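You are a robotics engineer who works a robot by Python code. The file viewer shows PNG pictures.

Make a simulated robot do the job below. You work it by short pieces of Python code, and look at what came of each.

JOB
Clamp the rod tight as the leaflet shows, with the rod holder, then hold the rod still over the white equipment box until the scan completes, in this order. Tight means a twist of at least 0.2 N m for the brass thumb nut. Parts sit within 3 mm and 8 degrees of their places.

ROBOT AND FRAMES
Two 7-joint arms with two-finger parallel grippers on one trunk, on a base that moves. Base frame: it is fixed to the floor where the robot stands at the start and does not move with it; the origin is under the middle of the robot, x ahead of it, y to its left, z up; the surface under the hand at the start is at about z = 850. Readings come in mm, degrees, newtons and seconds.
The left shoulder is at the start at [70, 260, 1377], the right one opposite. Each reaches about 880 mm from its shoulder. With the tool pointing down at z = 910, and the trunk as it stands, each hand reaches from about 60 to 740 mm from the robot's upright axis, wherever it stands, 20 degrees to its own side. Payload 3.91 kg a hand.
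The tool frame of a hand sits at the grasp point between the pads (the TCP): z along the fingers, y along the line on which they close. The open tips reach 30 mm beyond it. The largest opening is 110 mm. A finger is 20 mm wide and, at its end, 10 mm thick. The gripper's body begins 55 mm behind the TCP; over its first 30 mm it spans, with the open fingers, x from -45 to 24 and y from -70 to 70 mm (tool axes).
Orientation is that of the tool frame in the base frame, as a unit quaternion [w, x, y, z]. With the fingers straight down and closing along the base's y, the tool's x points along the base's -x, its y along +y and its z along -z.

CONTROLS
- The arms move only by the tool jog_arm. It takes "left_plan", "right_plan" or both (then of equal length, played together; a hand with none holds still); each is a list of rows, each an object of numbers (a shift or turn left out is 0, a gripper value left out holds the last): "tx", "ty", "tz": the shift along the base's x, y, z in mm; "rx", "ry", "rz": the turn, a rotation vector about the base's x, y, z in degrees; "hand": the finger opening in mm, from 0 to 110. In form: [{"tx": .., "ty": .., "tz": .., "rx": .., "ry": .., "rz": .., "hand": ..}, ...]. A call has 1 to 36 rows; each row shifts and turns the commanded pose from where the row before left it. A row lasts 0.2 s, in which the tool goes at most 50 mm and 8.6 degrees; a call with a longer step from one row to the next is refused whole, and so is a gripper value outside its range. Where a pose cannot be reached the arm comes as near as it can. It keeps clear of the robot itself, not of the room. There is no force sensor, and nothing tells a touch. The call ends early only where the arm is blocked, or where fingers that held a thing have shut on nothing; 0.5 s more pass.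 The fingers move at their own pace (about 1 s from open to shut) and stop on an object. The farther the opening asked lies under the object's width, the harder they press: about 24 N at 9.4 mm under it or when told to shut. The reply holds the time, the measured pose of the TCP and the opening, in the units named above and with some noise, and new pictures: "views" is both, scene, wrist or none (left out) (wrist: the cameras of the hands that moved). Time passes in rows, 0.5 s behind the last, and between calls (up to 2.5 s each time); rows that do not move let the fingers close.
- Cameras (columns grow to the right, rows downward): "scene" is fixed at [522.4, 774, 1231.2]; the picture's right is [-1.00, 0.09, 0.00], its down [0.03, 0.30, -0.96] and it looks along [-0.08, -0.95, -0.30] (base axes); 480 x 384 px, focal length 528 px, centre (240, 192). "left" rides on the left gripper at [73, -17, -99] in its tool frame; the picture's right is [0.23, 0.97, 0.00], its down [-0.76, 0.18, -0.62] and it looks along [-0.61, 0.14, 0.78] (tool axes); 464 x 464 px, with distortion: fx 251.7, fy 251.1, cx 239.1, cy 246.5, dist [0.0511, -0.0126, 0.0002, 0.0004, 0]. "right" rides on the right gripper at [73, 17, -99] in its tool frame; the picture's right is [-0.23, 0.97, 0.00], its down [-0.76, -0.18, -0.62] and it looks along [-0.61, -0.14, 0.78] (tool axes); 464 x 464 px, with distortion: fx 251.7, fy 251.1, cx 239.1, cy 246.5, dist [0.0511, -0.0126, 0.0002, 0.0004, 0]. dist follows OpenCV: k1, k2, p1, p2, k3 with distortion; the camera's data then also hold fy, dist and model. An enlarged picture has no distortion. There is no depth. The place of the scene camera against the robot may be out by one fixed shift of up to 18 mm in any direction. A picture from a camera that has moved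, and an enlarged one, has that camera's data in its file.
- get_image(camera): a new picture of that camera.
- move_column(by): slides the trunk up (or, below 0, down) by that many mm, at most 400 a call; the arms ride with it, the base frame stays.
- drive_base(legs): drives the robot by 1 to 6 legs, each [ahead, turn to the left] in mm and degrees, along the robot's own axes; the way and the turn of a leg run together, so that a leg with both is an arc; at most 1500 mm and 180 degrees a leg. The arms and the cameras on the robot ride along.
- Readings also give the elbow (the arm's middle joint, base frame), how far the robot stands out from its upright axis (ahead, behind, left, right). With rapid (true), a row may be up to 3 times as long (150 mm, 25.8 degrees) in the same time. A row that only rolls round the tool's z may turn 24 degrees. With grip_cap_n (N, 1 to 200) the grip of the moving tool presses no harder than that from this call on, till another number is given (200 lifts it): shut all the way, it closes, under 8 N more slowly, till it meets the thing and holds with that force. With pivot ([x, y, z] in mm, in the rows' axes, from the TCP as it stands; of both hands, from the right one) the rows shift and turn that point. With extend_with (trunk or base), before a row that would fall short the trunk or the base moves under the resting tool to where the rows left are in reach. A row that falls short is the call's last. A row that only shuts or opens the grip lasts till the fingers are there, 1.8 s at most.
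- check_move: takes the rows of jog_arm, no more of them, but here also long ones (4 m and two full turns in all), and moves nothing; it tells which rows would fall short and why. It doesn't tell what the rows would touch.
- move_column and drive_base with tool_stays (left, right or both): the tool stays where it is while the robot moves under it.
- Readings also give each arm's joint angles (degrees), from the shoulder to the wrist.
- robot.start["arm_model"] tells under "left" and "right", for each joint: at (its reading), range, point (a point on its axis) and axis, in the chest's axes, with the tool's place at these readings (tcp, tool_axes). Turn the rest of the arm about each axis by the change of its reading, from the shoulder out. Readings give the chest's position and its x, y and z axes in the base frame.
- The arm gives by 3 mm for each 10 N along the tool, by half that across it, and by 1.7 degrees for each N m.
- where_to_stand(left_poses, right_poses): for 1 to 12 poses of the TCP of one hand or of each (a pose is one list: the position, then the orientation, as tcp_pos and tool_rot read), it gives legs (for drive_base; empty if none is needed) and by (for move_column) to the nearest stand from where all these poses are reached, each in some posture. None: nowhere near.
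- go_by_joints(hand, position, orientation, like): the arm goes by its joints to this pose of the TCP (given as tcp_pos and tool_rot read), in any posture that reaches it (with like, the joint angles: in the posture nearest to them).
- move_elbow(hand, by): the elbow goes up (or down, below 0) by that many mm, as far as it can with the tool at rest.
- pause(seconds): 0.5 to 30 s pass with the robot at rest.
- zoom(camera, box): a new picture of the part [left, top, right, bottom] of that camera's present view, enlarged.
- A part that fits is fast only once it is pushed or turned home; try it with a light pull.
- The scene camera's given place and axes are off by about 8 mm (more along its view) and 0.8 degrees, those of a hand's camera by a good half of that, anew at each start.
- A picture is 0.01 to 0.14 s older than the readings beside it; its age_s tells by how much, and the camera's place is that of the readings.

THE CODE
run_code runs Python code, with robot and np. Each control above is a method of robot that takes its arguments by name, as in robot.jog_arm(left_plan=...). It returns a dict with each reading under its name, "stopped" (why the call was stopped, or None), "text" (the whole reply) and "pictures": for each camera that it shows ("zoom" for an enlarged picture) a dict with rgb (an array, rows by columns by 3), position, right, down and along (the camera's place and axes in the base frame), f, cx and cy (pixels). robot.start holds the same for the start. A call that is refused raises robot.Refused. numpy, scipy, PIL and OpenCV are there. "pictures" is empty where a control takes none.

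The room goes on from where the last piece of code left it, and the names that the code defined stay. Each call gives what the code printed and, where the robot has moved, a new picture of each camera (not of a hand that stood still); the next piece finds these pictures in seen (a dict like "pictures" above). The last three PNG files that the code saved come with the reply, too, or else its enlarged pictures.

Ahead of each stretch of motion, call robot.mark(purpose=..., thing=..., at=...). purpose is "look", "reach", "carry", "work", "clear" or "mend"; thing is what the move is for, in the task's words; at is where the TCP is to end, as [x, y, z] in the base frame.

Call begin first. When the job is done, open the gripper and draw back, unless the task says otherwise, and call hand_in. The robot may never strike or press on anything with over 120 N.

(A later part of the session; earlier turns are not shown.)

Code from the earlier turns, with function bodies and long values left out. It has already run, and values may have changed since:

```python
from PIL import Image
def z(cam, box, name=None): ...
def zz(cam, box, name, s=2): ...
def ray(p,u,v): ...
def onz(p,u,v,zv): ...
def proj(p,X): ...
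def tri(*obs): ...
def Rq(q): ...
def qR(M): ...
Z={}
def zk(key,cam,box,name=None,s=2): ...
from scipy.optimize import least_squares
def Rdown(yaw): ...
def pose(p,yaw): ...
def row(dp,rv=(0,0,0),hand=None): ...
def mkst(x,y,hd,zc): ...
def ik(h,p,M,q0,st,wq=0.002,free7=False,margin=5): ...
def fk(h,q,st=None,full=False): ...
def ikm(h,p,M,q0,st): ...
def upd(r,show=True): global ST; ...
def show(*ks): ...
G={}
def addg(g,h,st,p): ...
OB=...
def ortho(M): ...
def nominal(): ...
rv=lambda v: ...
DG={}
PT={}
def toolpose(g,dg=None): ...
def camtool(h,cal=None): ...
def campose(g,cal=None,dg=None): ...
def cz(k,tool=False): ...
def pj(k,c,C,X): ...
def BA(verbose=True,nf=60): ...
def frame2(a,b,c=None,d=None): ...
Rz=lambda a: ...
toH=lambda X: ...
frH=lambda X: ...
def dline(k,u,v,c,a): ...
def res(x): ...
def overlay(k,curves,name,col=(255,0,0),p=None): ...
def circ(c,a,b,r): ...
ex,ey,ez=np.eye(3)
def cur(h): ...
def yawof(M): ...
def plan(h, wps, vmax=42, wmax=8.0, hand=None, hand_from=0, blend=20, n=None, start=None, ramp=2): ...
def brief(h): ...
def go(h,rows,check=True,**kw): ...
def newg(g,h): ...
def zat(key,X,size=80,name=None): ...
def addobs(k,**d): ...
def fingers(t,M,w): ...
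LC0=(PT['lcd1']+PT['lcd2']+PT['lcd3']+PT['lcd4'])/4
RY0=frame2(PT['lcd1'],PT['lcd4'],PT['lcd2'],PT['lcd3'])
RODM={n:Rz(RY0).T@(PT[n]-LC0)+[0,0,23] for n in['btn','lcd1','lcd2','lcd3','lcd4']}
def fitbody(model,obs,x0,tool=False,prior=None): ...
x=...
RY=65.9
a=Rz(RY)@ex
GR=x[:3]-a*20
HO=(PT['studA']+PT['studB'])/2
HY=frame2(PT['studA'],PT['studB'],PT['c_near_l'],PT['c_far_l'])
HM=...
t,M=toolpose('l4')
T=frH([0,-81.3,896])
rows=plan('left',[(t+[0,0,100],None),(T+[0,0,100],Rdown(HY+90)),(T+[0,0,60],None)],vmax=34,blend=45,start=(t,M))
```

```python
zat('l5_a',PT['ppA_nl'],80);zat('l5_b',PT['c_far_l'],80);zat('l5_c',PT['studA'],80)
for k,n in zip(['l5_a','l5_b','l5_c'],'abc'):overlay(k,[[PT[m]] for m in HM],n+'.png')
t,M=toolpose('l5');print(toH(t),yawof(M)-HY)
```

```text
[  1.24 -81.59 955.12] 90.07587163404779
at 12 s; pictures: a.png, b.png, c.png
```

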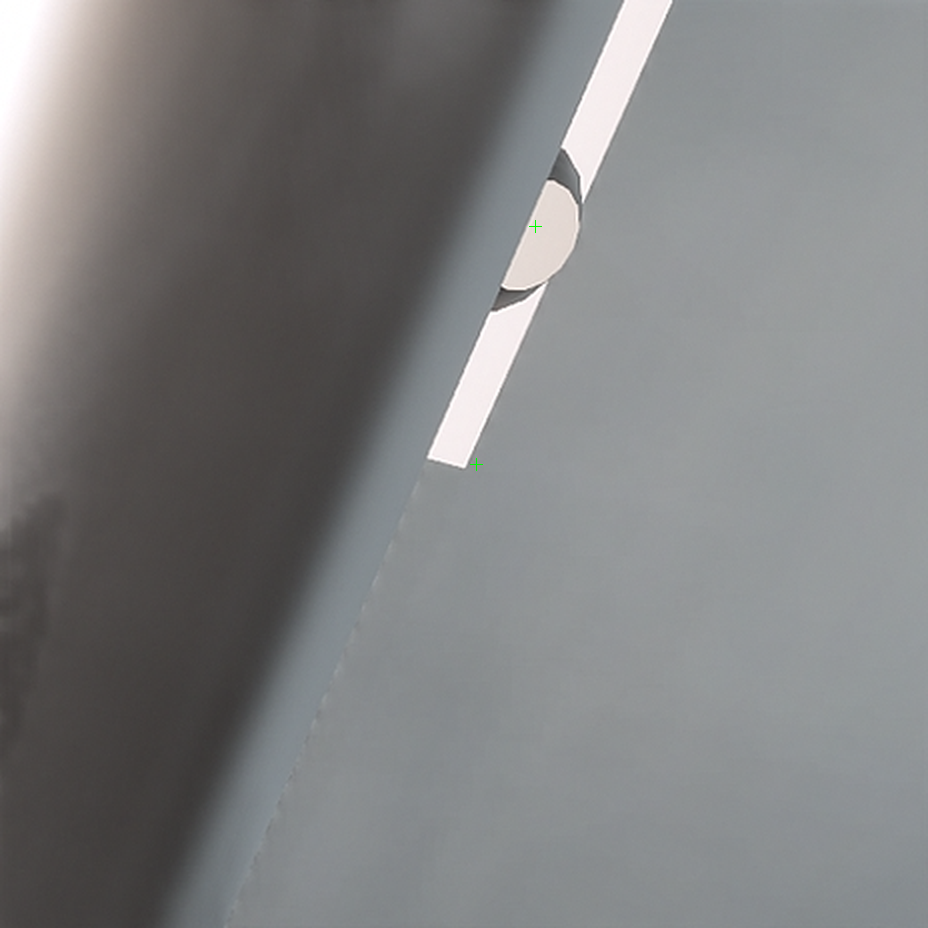

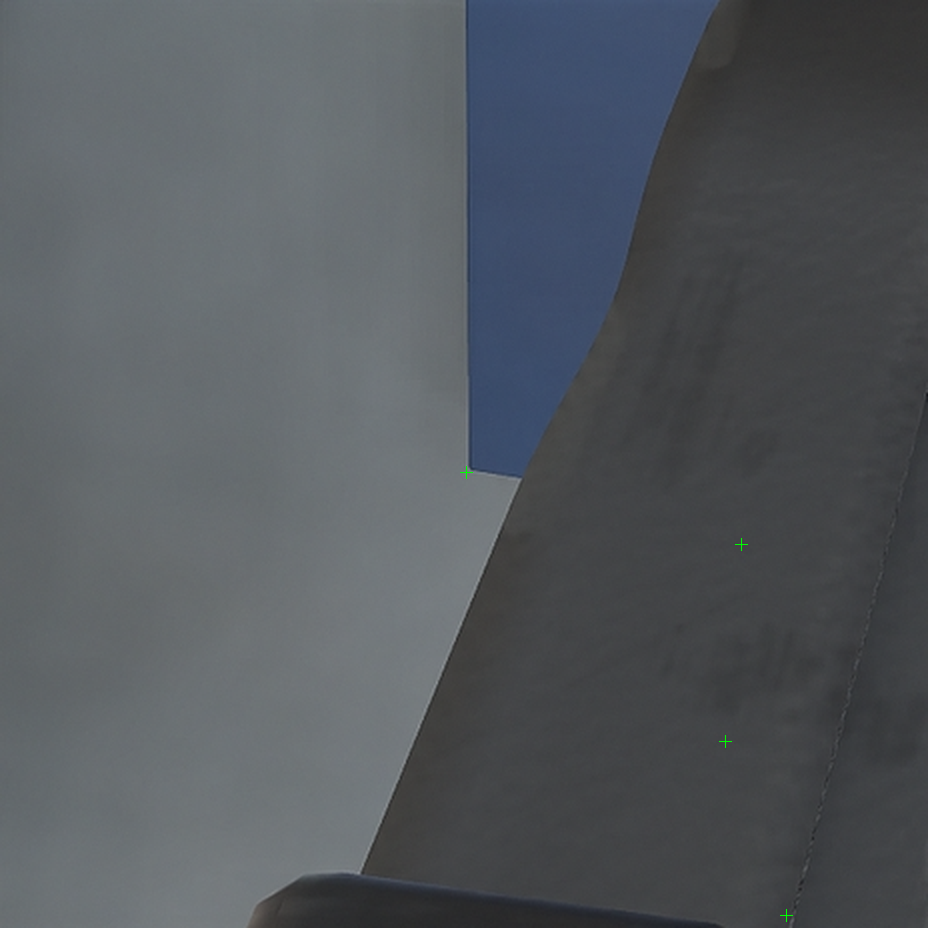

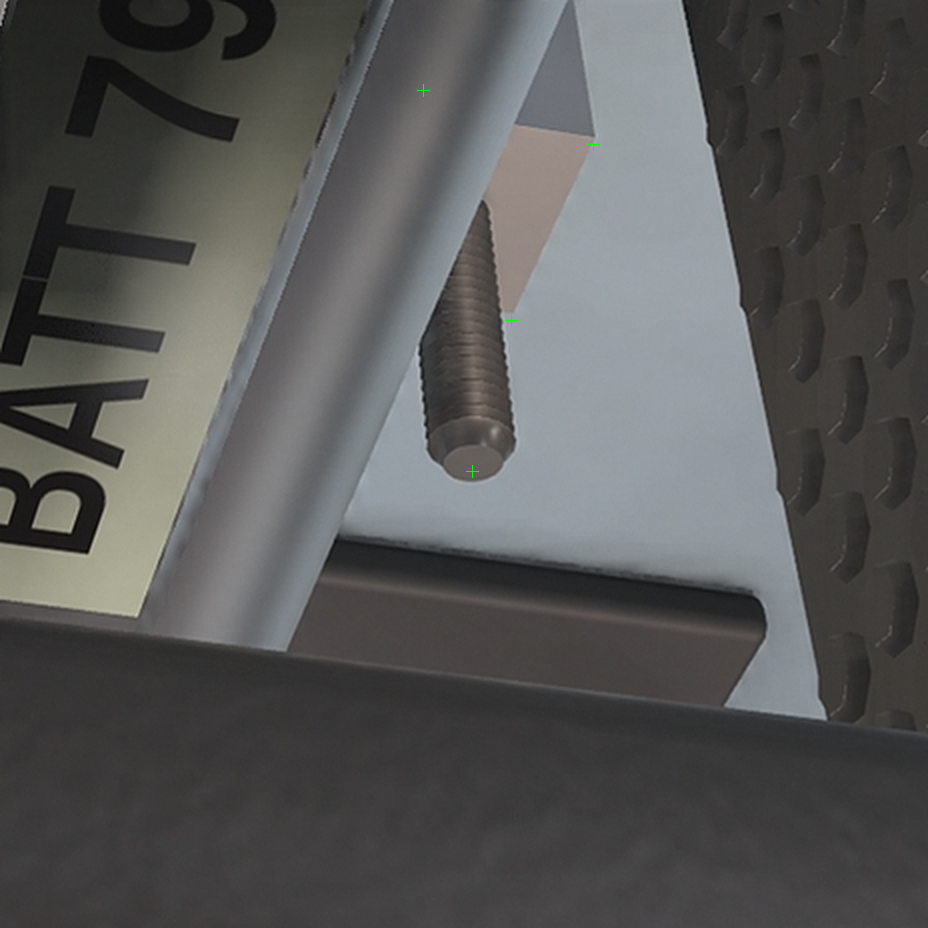

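```python
addobs('l5_a',ppA_nl=(465,468));addobs('l5_b',c_far_l=(469,470));addobs('l5_c',studA=(473,462),postA_tr=(595,137),postA_tl=(512,313))
nominal();BA(False)
def setH():
    global HO,HY
    HO=(PT['studA']+PT['studB'])/2;HO[2]=0
    HY=frame2(PT['studA'],PT['studB'],PT['c_near_l'],PT['c_far_l']);print(HO,HY,PT['hole'][2])
setH()
t,M=toolpose('l5');print(toH(t),yawof(M)-HY,np.degrees(M[:2,2]))
T=frH([0,-81.6,PT['hole'][2]+22+17.0])
Mt=Rz(HY+90-yawof(M))@M
rows=plan('left',[(T+[0,0,44],Mt),(T,None)],vmax=11,blend=4,start=(t,M),ramp=1)
r=go('left',rows)
newg('l6','left');zk('s_g6','scene',[140,160,290,280]);zk('l6_rod','left',[200,195,320,315],'b.png')
hu,hv=Rz(HY)@ex,Rz(HY)@ey
overlay('s_g6',[circ(frH([0,20,879.5]),hu,ez,19),circ(frH([0,17,879.5]),hu,ez,22)]+[[PT[m]] for m in['studA','studB','pinA','c_near_l','c_far_l']],'a.png')
```

```text
chi2 100.86595309291639 172 4
scene [-11.24  -5.7  -15.17  -0.04   0.34   0.43] sd [1.15 2.11 1.36 0.06 0.06 0.06]
left [ 0.15 -2.8  10.47 -0.43  0.13  0.11] sd [0.45 0.26 0.63 0.07 0.09 0.06]
right [ 2.44  2.93  5.31 -0.03  0.05 -0.42] sd [0.57 0.55 0.67 0.16 0.18 0.1 ]
fing [ 9.72  0.52 30.  ] sd [0.07 0.29 0.01]
l0 [-0.39 -0.56  0.6  -0.01  0.02  0.13]
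l1 [ 0.58  0.36 -0.29 -0.01  0.06 -0.01]
l2 [ 0.25  0.37 -0.44  0.03 -0.07 -0.03]
l5 [ 0.07 -0.23  0.61  0.    0.05 -0.05]
r0 [-0.34 -0.09 -0.01 -0.02 -0.02  0.02]
r1 [-0.13  0.16 -0.42  0.02  0.01 -0.03]
[ 488.14 -112.44    0.  ] -23.647641655100934 857.4419828752216
[  1.36 -81.91 955.73] 90.00412371537266 [ 0.14 -0.14]
left t 13.8 pos [ 455.6 -185.5  903.9] yaw 66.33 tilt [ 0.92 -0.36] w 43.5 q [76.6, -10.8, -118.7, 87.8, -63.5, -13.0, -85.0] chest [105.8, -18.7, 1376.1] stopped None
at 14 s; pictures: scene, left, b.png, a.png
```

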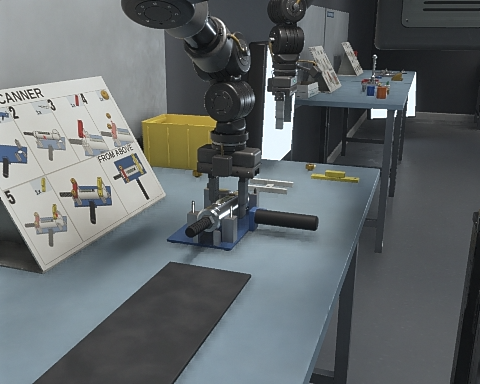

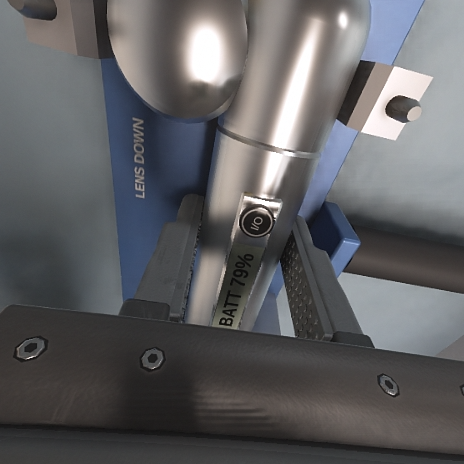

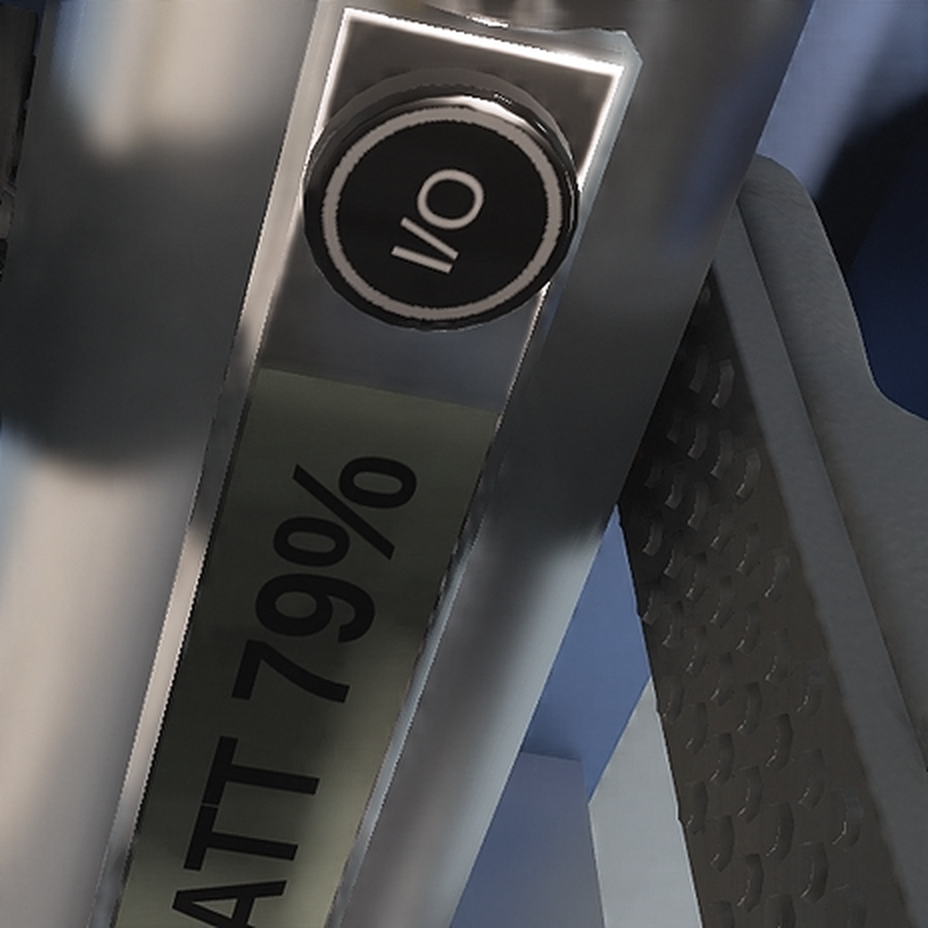

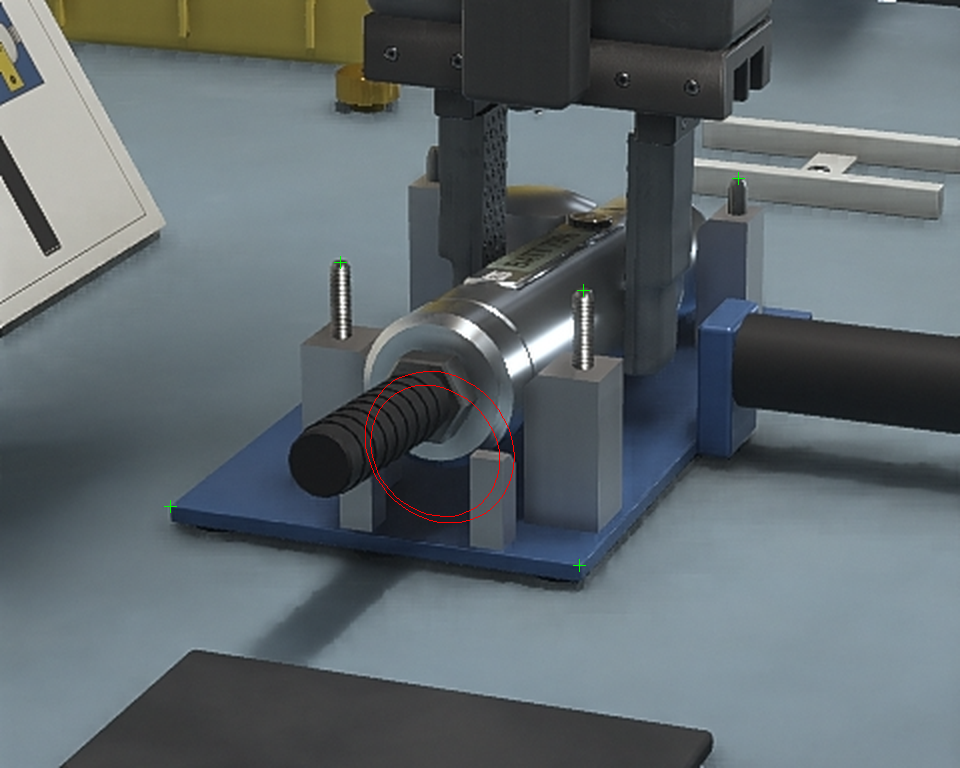

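```python
zat('s_t6',frH([0,15,890]),80,'a.png')
zk('l6_a','left',[320,40,440,160]);zk('l6_b','left',[0,0,260,260])
overlay('l6_a',[[PT[m]] for m in HM],'b.png');overlay('l6_b',[[PT[m]] for m in HM],'c.png')
t,M=toolpose('l6');print(toH(t),yawof(M)-HY,np.degrees((Rz(HY).T@M)[:2,2]))
xt=fitbody(RODM,[('l6_rod',dict(btn=(442,217),lcd1=(260,368),lcd2=(501,412)))],[-19.4,0,16.6,1,0,0],tool=True,prior=[1,.5,1,.5,10,.3])
```

```text
[ -0.79 -81.38 904.24] 89.97297933698513 [ 0.9  -0.06]
fit [-18.9    0.13  14.76   2.01  -4.28  -0.44] res [ 0.16  0.43  0.05  1.39 -0.25 -1.92  0.5   0.26 -1.84  2.03 -0.43 -1.47]
at 14 s; pictures: a.png, b.png, c.png
```

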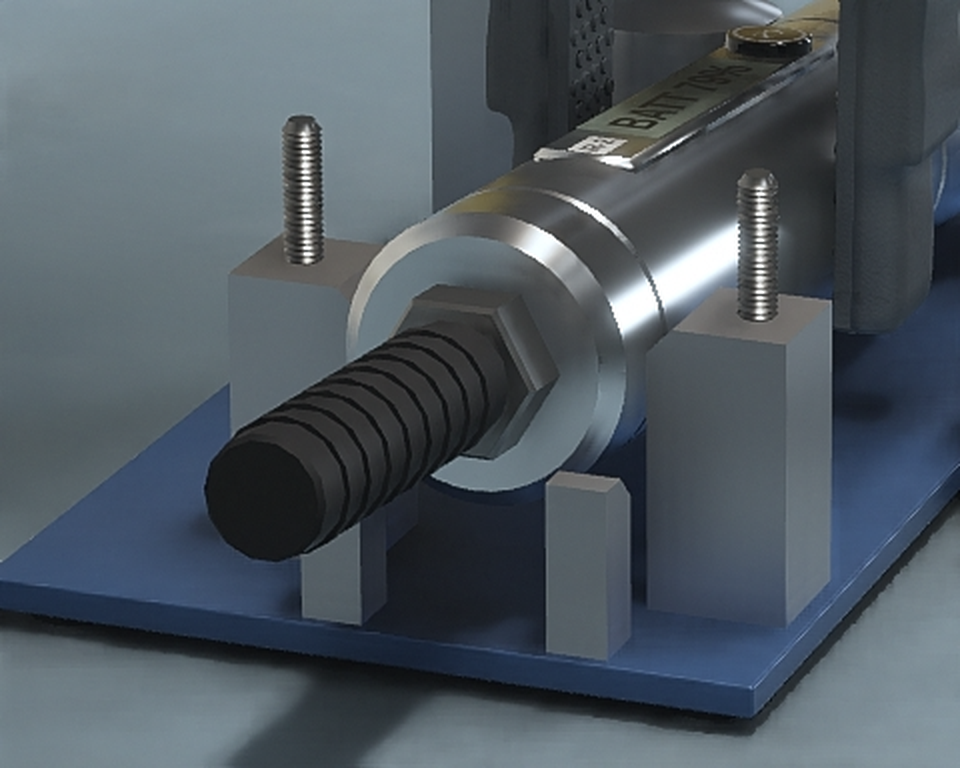

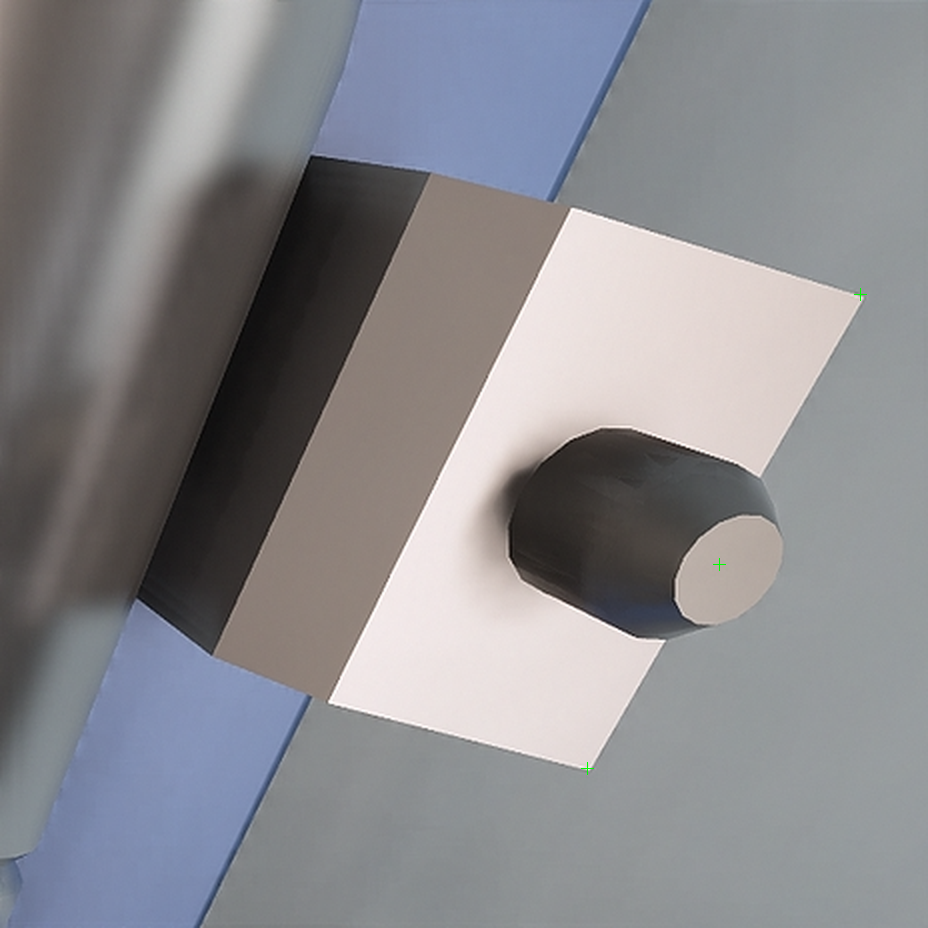

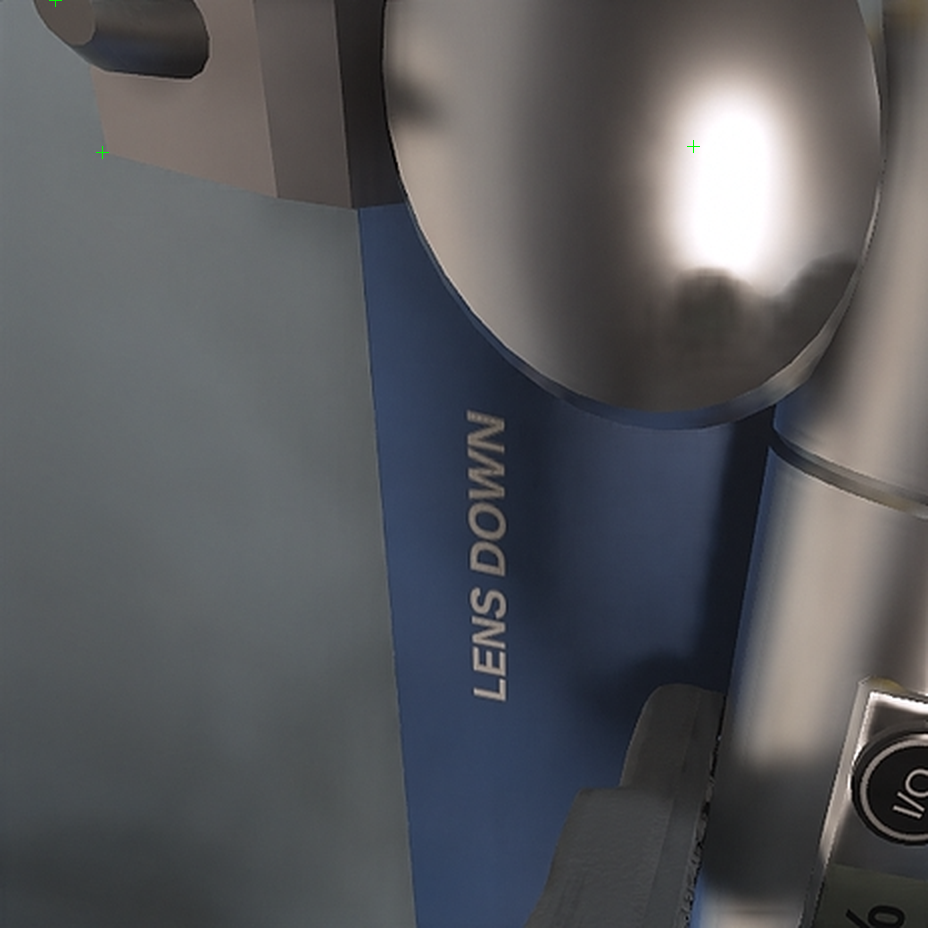

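```python
addobs('l6_a',ppA_nl=(592,770),ppA_nr=(863,298),pinA=(728,570));addobs('l6_b',ppB_fl=(108,154));addobs('l6_rod')
BA(False);setH()
t,M=toolpose('l6');print(toH(t))
Mr=M@np.diag([-1.,1,-1])@rv([xt[3],xt[4],0])@Rz(xt[5]);cr=t+M@xt[:3]
for n,X in dict(tail=[82.3,0,0],nose=[-117.7,0,0],side=[-87.7,-36,0]).items():print(n,toH(cr+Mr@np.array(X)))
p=cz('s_t6')
for v in(19,20,21,22):
    o,d=ray(p,478,364);o=toH(o);d=Rz(HY).T@d;print(o+d*(v-o[1])/d[1])
ax_=Mr[:,0];up=Mr[:,2];sd=Mr[:,1]
c=cr+82.3*ax_
overlay('s_t6',[circ(c,sd,up,19),circ(c-3*ax_,sd,up,22)]+[[frH([s*14.7,20.8,857.4]),frH([s*14.7,20.8,880.4]),frH([s*14.7,24.6,884.4]),frH([s*14.7,29.6,884.4]),frH([s*23.8,29.6,884.4]),frH([s*23.8,24.6,884.4]),frH([s*23.8,20.8,880.4]),frH([s*23.8,20.8,857.4])] for s in(1,-1)],'a.png')
LC0=(PT['lcd1']+PT['lcd2']+PT['lcd3']+PT['lcd4'])/4;a0=Rz(RY0)@ex;b0=Rz(RY0)@ey;R0=LC0-[0,0,23]
def sph(k,c,r):
    o=cz(k)['position'];d=c-o;D=np.linalg.norm(d);d/=D;e1=np.cross(d,ez);e1/=np.linalg.norm(e1);e2=np.cross(d,e1)
    return circ(c-d*r*r/D,e1,e2,r*np.sqrt(1-r*r/D/D))
for k,n in(('l2_rod','b.png'),('l0_rod','c.png')):overlay(k,[circ(R0+a0*82.3,b0,ez,19),circ(R0+a0*79.3,b0,ez,22),sph(k,R0-a0*95.7,22)],n)
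```

```text
chi2 101.78777722223056 180 3
scene [-11.33  -5.58 -14.96  -0.04   0.34   0.43] sd [1.09 1.96 1.28 0.06 0.06 0.06]
left [ 0.22 -2.86 10.37 -0.44  0.12  0.1 ] sd [0.42 0.24 0.59 0.07 0.08 0.06]
right [ 2.5   2.93  5.17 -0.04  0.06 -0.42] sd [0.56 0.55 0.61 0.16 0.17 0.1 ]
fing [ 9.73  0.57 30.  ] sd [0.07 0.27 0.01]
l0 [-0.42 -0.57  0.58 -0.02  0.02  0.13]
l1 [ 0.55  0.35 -0.32 -0.02  0.06 -0.02]
l2 [ 0.22  0.39 -0.44  0.03 -0.07 -0.04]
l5 [ 0.01 -0.19  0.61  0.01  0.05 -0.04]
l6 [ 0.19 -0.08  0.04 -0.    0.01  0.01]
r0 [-0.35 -0.05 -0.01 -0.01 -0.02  0.02]
r1 [-0.16  0.17 -0.42  0.02  0.01 -0.03]
[ 488.05 -112.43    0.  ] -23.644650039241544 857.5466843027241
[ -0.5  -81.34 904.28]
tail [  0.28  19.62 895.54]
nose [  -1.35 -179.83  880.86]
side [  34.88 -150.16  882.34]
[  0.41  19.   896.28]
[ -0.01  20.   896.68]
[ -0.42  21.   897.08]
[ -0.84  22.   897.49]
at 14 s; pictures: a.png, b.png, c.png
```

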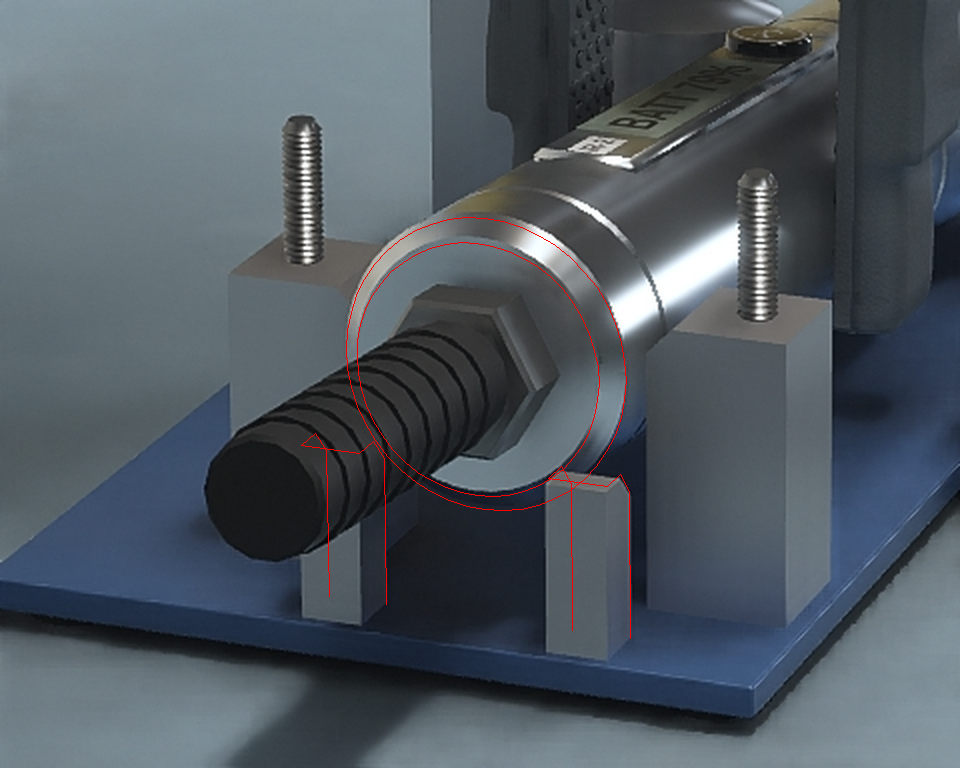

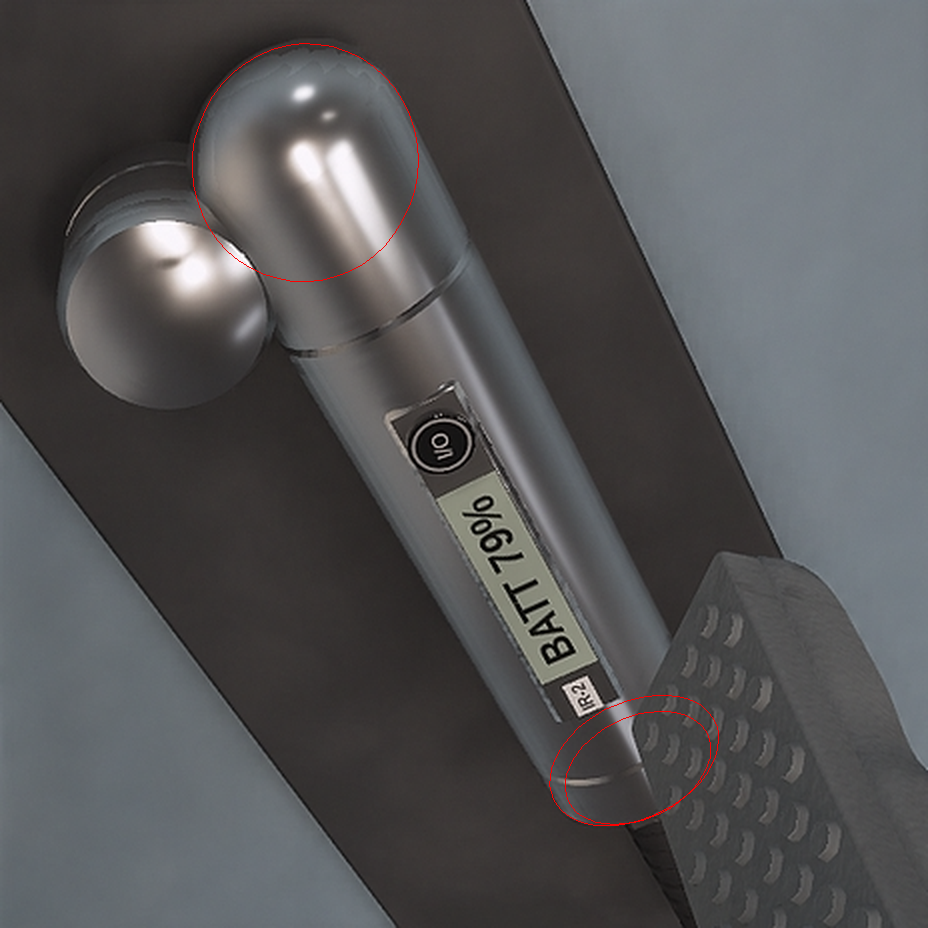

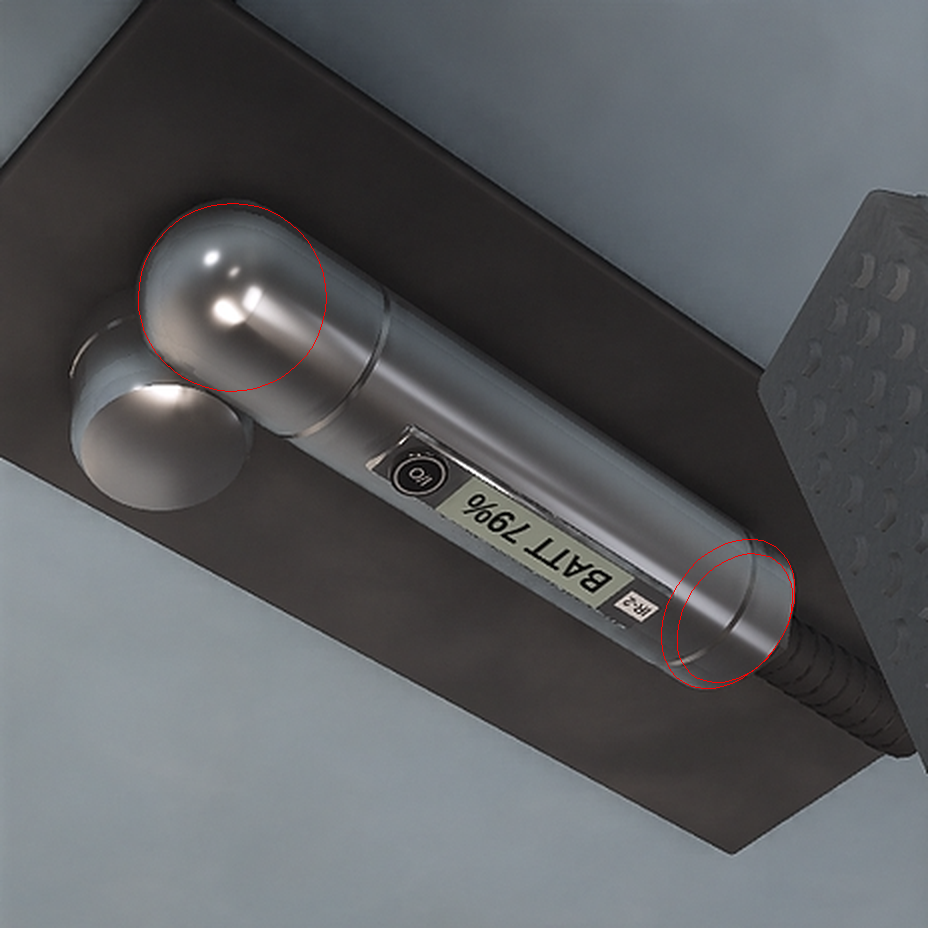

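```python
hu,hv=Rz(HY)@ex,Rz(HY)@ey
robot.mark(purpose='mend',thing='rod',at=frH([0,-81,895.5]).tolist())
rows=[row(ez*4.0-hv*0.8),row(ez*2.8-hv*1.0)]+[row(-ez*2.2+hv*0.35,-hu*4.6/4) for i in range(4)]
r=go('left',rows)
newg('l7','left');zat('s_t7',frH([0,15,890]),80);zk('l7_rod','left',[200,195,320,315],'b.png')
overlay('s_t7',[circ(frH([0,20,879.5]),hu,ez,19),circ(frH([0,17,879.5]),hu,ez,22)]+[[PT[m]] for m in['studA','studB','pinA','c_near_l','c_far_l']],'a.png')
print(toH(toolpose('l7')[0]))
```

```text
left t 15.3 pos [ 456.2 -186.3  896.2] yaw 66.50 tilt [-1.46 -3.83] w 43.7 q [75.4, -7.5, -118.3, 89.8, -59.2, -14.8, -87.4] chest [107.4, -19.2, 1376.1] stopped None
[ -0.94 -80.5  896.88]
at 15 s; pictures: scene, left, b.png, a.png
```

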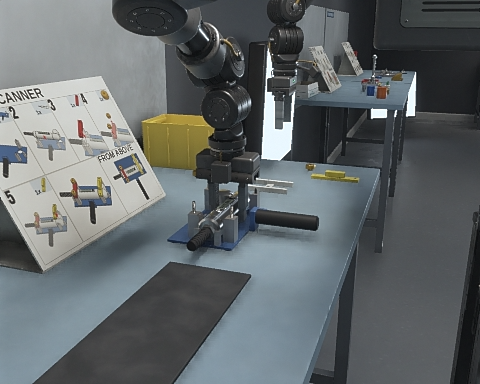

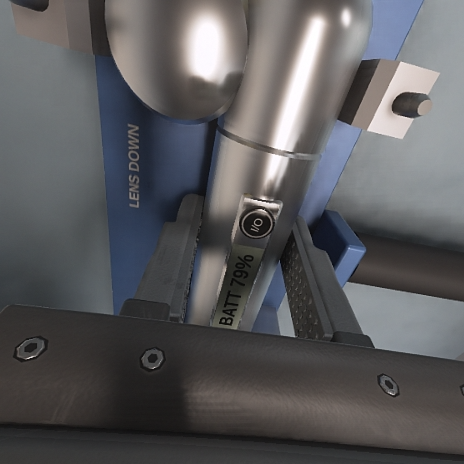

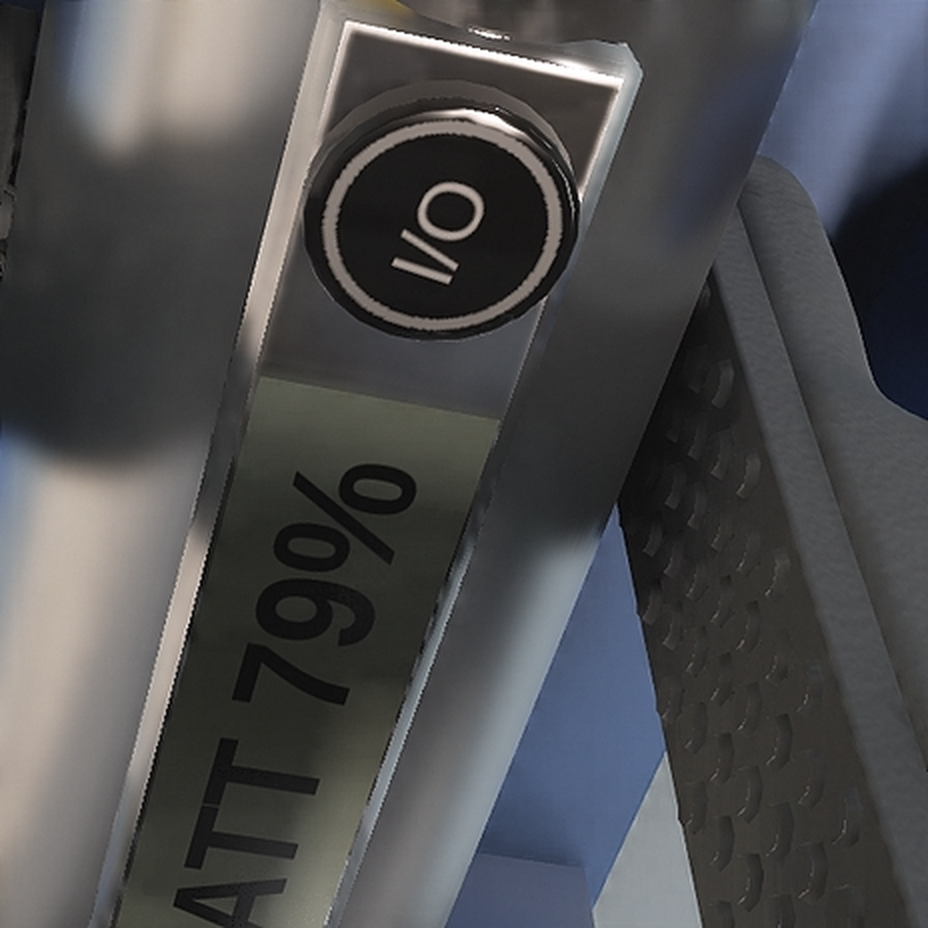

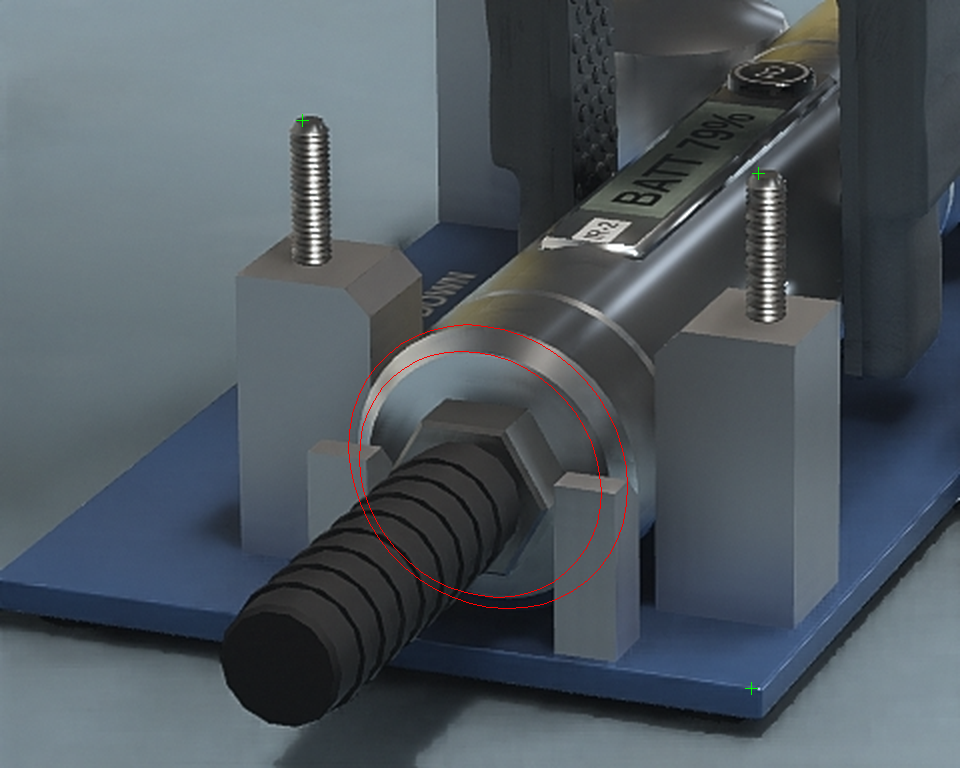

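```python
t,M=cur('left')
def Rtilt(yaw,tilt): # fingers lean forward (away from the camera side) by tilt
    return Rz(yaw)@rv([0,-tilt,0])@np.diag([-1.,1,-1])
PK=np.array([470,400,1120.])
rows=[row((0,0,0),hand=60)]+plan('left',[(t+[0,0,80],None),((520,150,1060),Rtilt(95,12)),(PK,Rtilt(118,28))],vmax=44,blend=60)
print(len(rows),robot.check_move(left_plan=rows)['text'])
robot.mark(purpose='clear',thing='rod',at=PK.tolist())
r=go('left',rows)
newg('l8','left');zk('l8_all','left',[0,0,464,464]);Image.fromarray(Z['l8_all']['rgb'][::-1,::-1]).save('a.png')
zk('s_h8','scene',[160,175,270,263],'b.png')
```

```text
19 left hand would fall short: row 14, 15, 16, 17, 18 (row 14: joint 3, 4 at its end (1 is at the shoulder); short by 21.0 mm and 2.0 degrees; another posture of the arm reaches the last pose; with extend_with the robot looks for a place from which the rows are in reach)
left hand would fall short: row 14, 15, 16, 17, 18 (row 14: joint 3, 4 at its end (1 is at the shoulder); short by 21.0 mm and 2.0 degrees; another posture of the arm reaches the last pose; with extend_with the robot looks for a place from which the rows are in reach)
Traceback (most recent call last):
  File "code38", line 9, in <module>
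    r=go('left',rows)
  File "code25", line 37, in go
    if 'every row is in reach' not in c['text']: print(c['text']);raise RuntimeError('not in reach')
                                                                  ^^^^^^^^^^^^^^^^^^^^^^^^^^^^^^^^^^
RuntimeError: not in reach
at 15 s; pictures: scene
```

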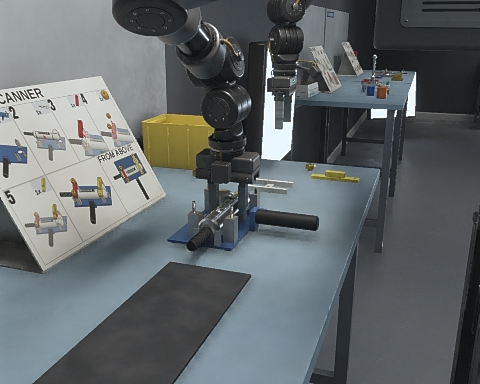

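```python
for PK,via,y,tl in[((330,540,1040),(480,230,1000),118,28),((360,560,1050),(540,250,1020),118,28),((330,560,1020),(520,250,1000),125,30),((380,520,1000),(500,200,990),118,28)]:
    rows=[row((0,0,0),hand=60)]+plan('left',[(t+[0,0,80],None),(via,Rtilt(95,10)),(PK,Rtilt(y,tl))],vmax=46,blend=60)
    print(len(rows),robot.check_move(left_plan=rows)['text'])
```

```text
22 left hand would fall short: row 14, 15, 16, 17, 18, 19, 20, 21 (row 14: joint 3, 4 at its end (1 is at the shoulder); short by 39.0 mm and 3.0 degrees; another posture of the arm reaches the last pose; with extend_with the robot looks for a place from which the rows are in reach)
23 left hand would fall short: row 18, 19, 20, 21, 22, 23 (row 18: joint 3, 4, 5 at its end (1 is at the shoulder); short by 24.0 mm and 2.0 degrees; another posture of the arm reaches the last pose; with extend_with the robot looks for a place from which the rows are in reach)
23 left hand would fall short: row 19, 20, 21, 22, 23 (row 19: joint 3, 5 at its end (1 is at the shoulder); short by 41.0 mm and 4.0 degrees; another posture of the arm reaches the last pose; with extend_with the robot looks for a place from which the rows are in reach)
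21 left hand would fall short: row 19, 20, 21 (row 19: joint 3, 5 at its end (1 is at the shoulder); short by 41.0 mm and 3.0 degrees; another posture of the arm reaches the last pose; with extend_with the robot looks for a place from which the rows are in reach)
at 15 s; pictures: scene
```

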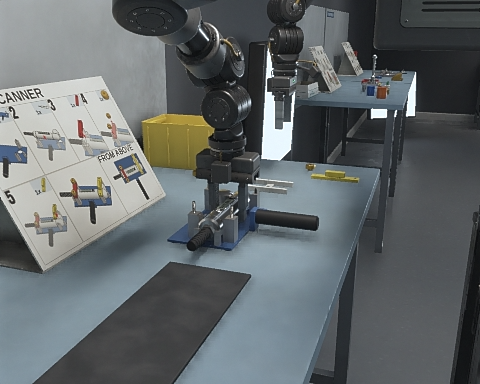

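```python
PK=np.array([640,230,1120.])
rows=[row((0,0,0),hand=60)]+plan('left',[(t+[0,0,85],None),(PK,Rtilt(125,28))],vmax=46,blend=60)
c=robot.check_move(left_plan=rows)['text'];print(len(rows),c)
robot.mark(purpose='clear',thing='rod',at=PK.tolist())
r=go('left',rows)
newg('l8','left');zk('l8_all','left',[0,0,464,464]);Image.fromarray(Z['l8_all']['rgb'][::-1,::-1]).save('a.png')
zk('s_h8','scene',[160,175,270,263],'b.png')
```

```text
16 every row is in reach
left t 19.3 pos [ 634.7  230.2 1119.3] yaw 124.98 tilt [-15.37  21.57] w 59.4 q [114.3, 37.8, -137.0, 108.0, -80.2, 21.7, -67.4] chest [107.3, -18.1, 1376.3] stopped None
at 19 s; pictures: scene, left, a.png, b.png
```

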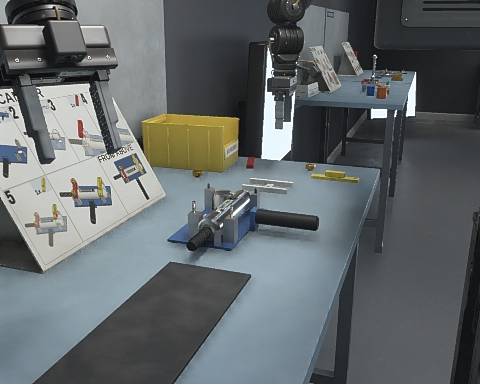

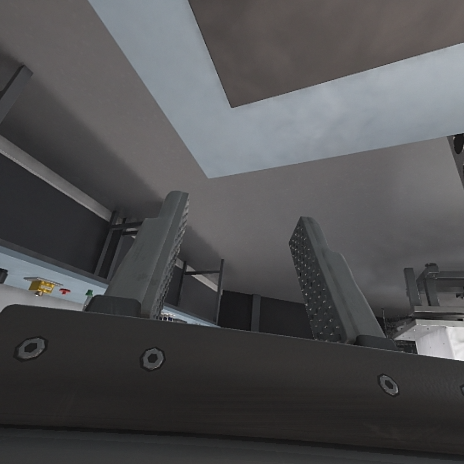

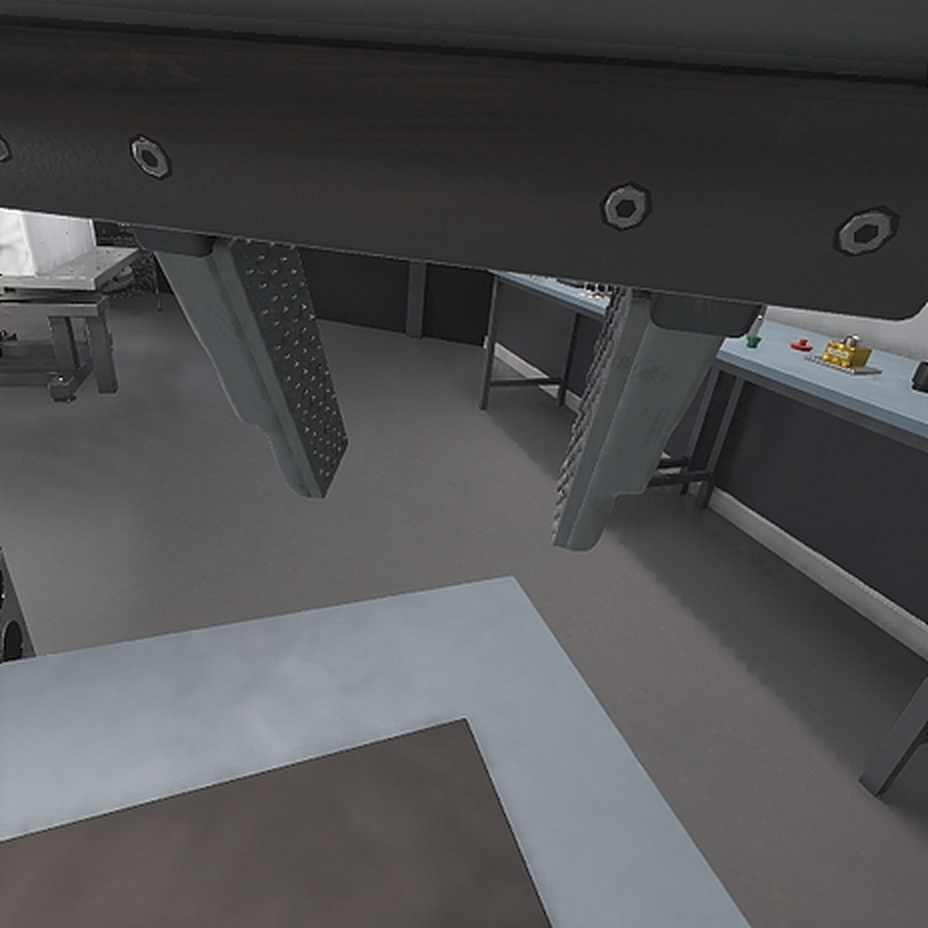

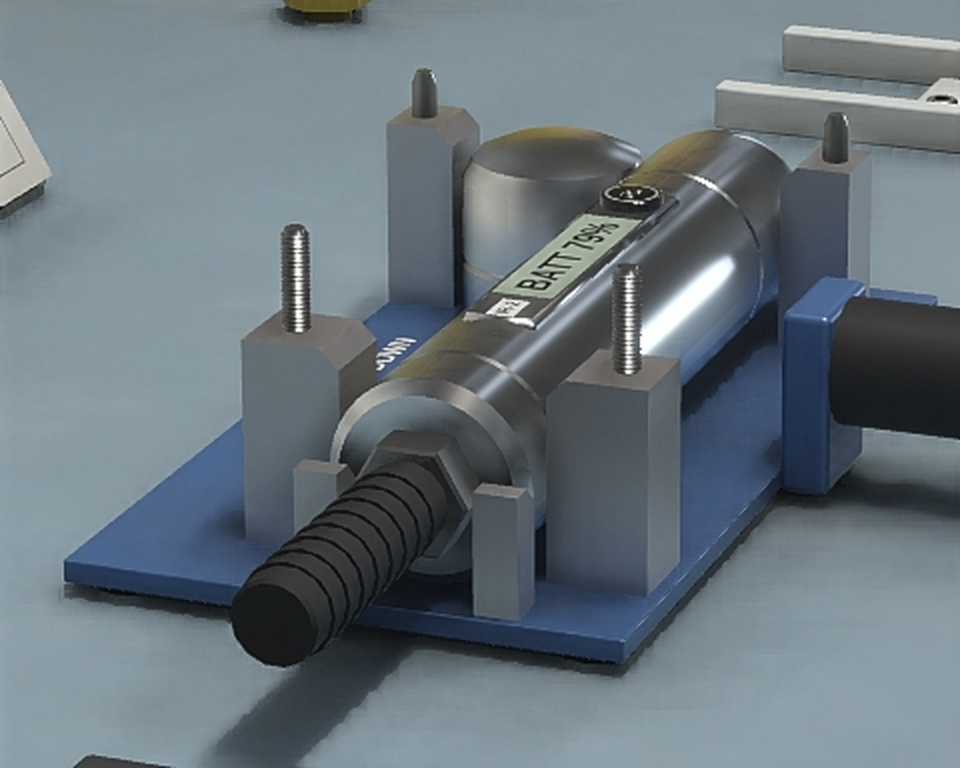

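```python
def flip(k,n):Image.fromarray(Z[k]['rgb'][::-1,::-1]).save(n)
zk('l8_a','left',[360,258,464,362]);flip('l8_a','a.png')
zk('l8_b','left',[0,220,110,330]);flip('l8_b','b.png')
print(onz(G['l8']['pic'],408,268,0),onz(G['l8']['pic'],432,264,0))
```

```text
[-2542.51   727.05     0.  ] [-2517.4    506.17     0.  ]
at 19 s; pictures: a.png, b.png
```

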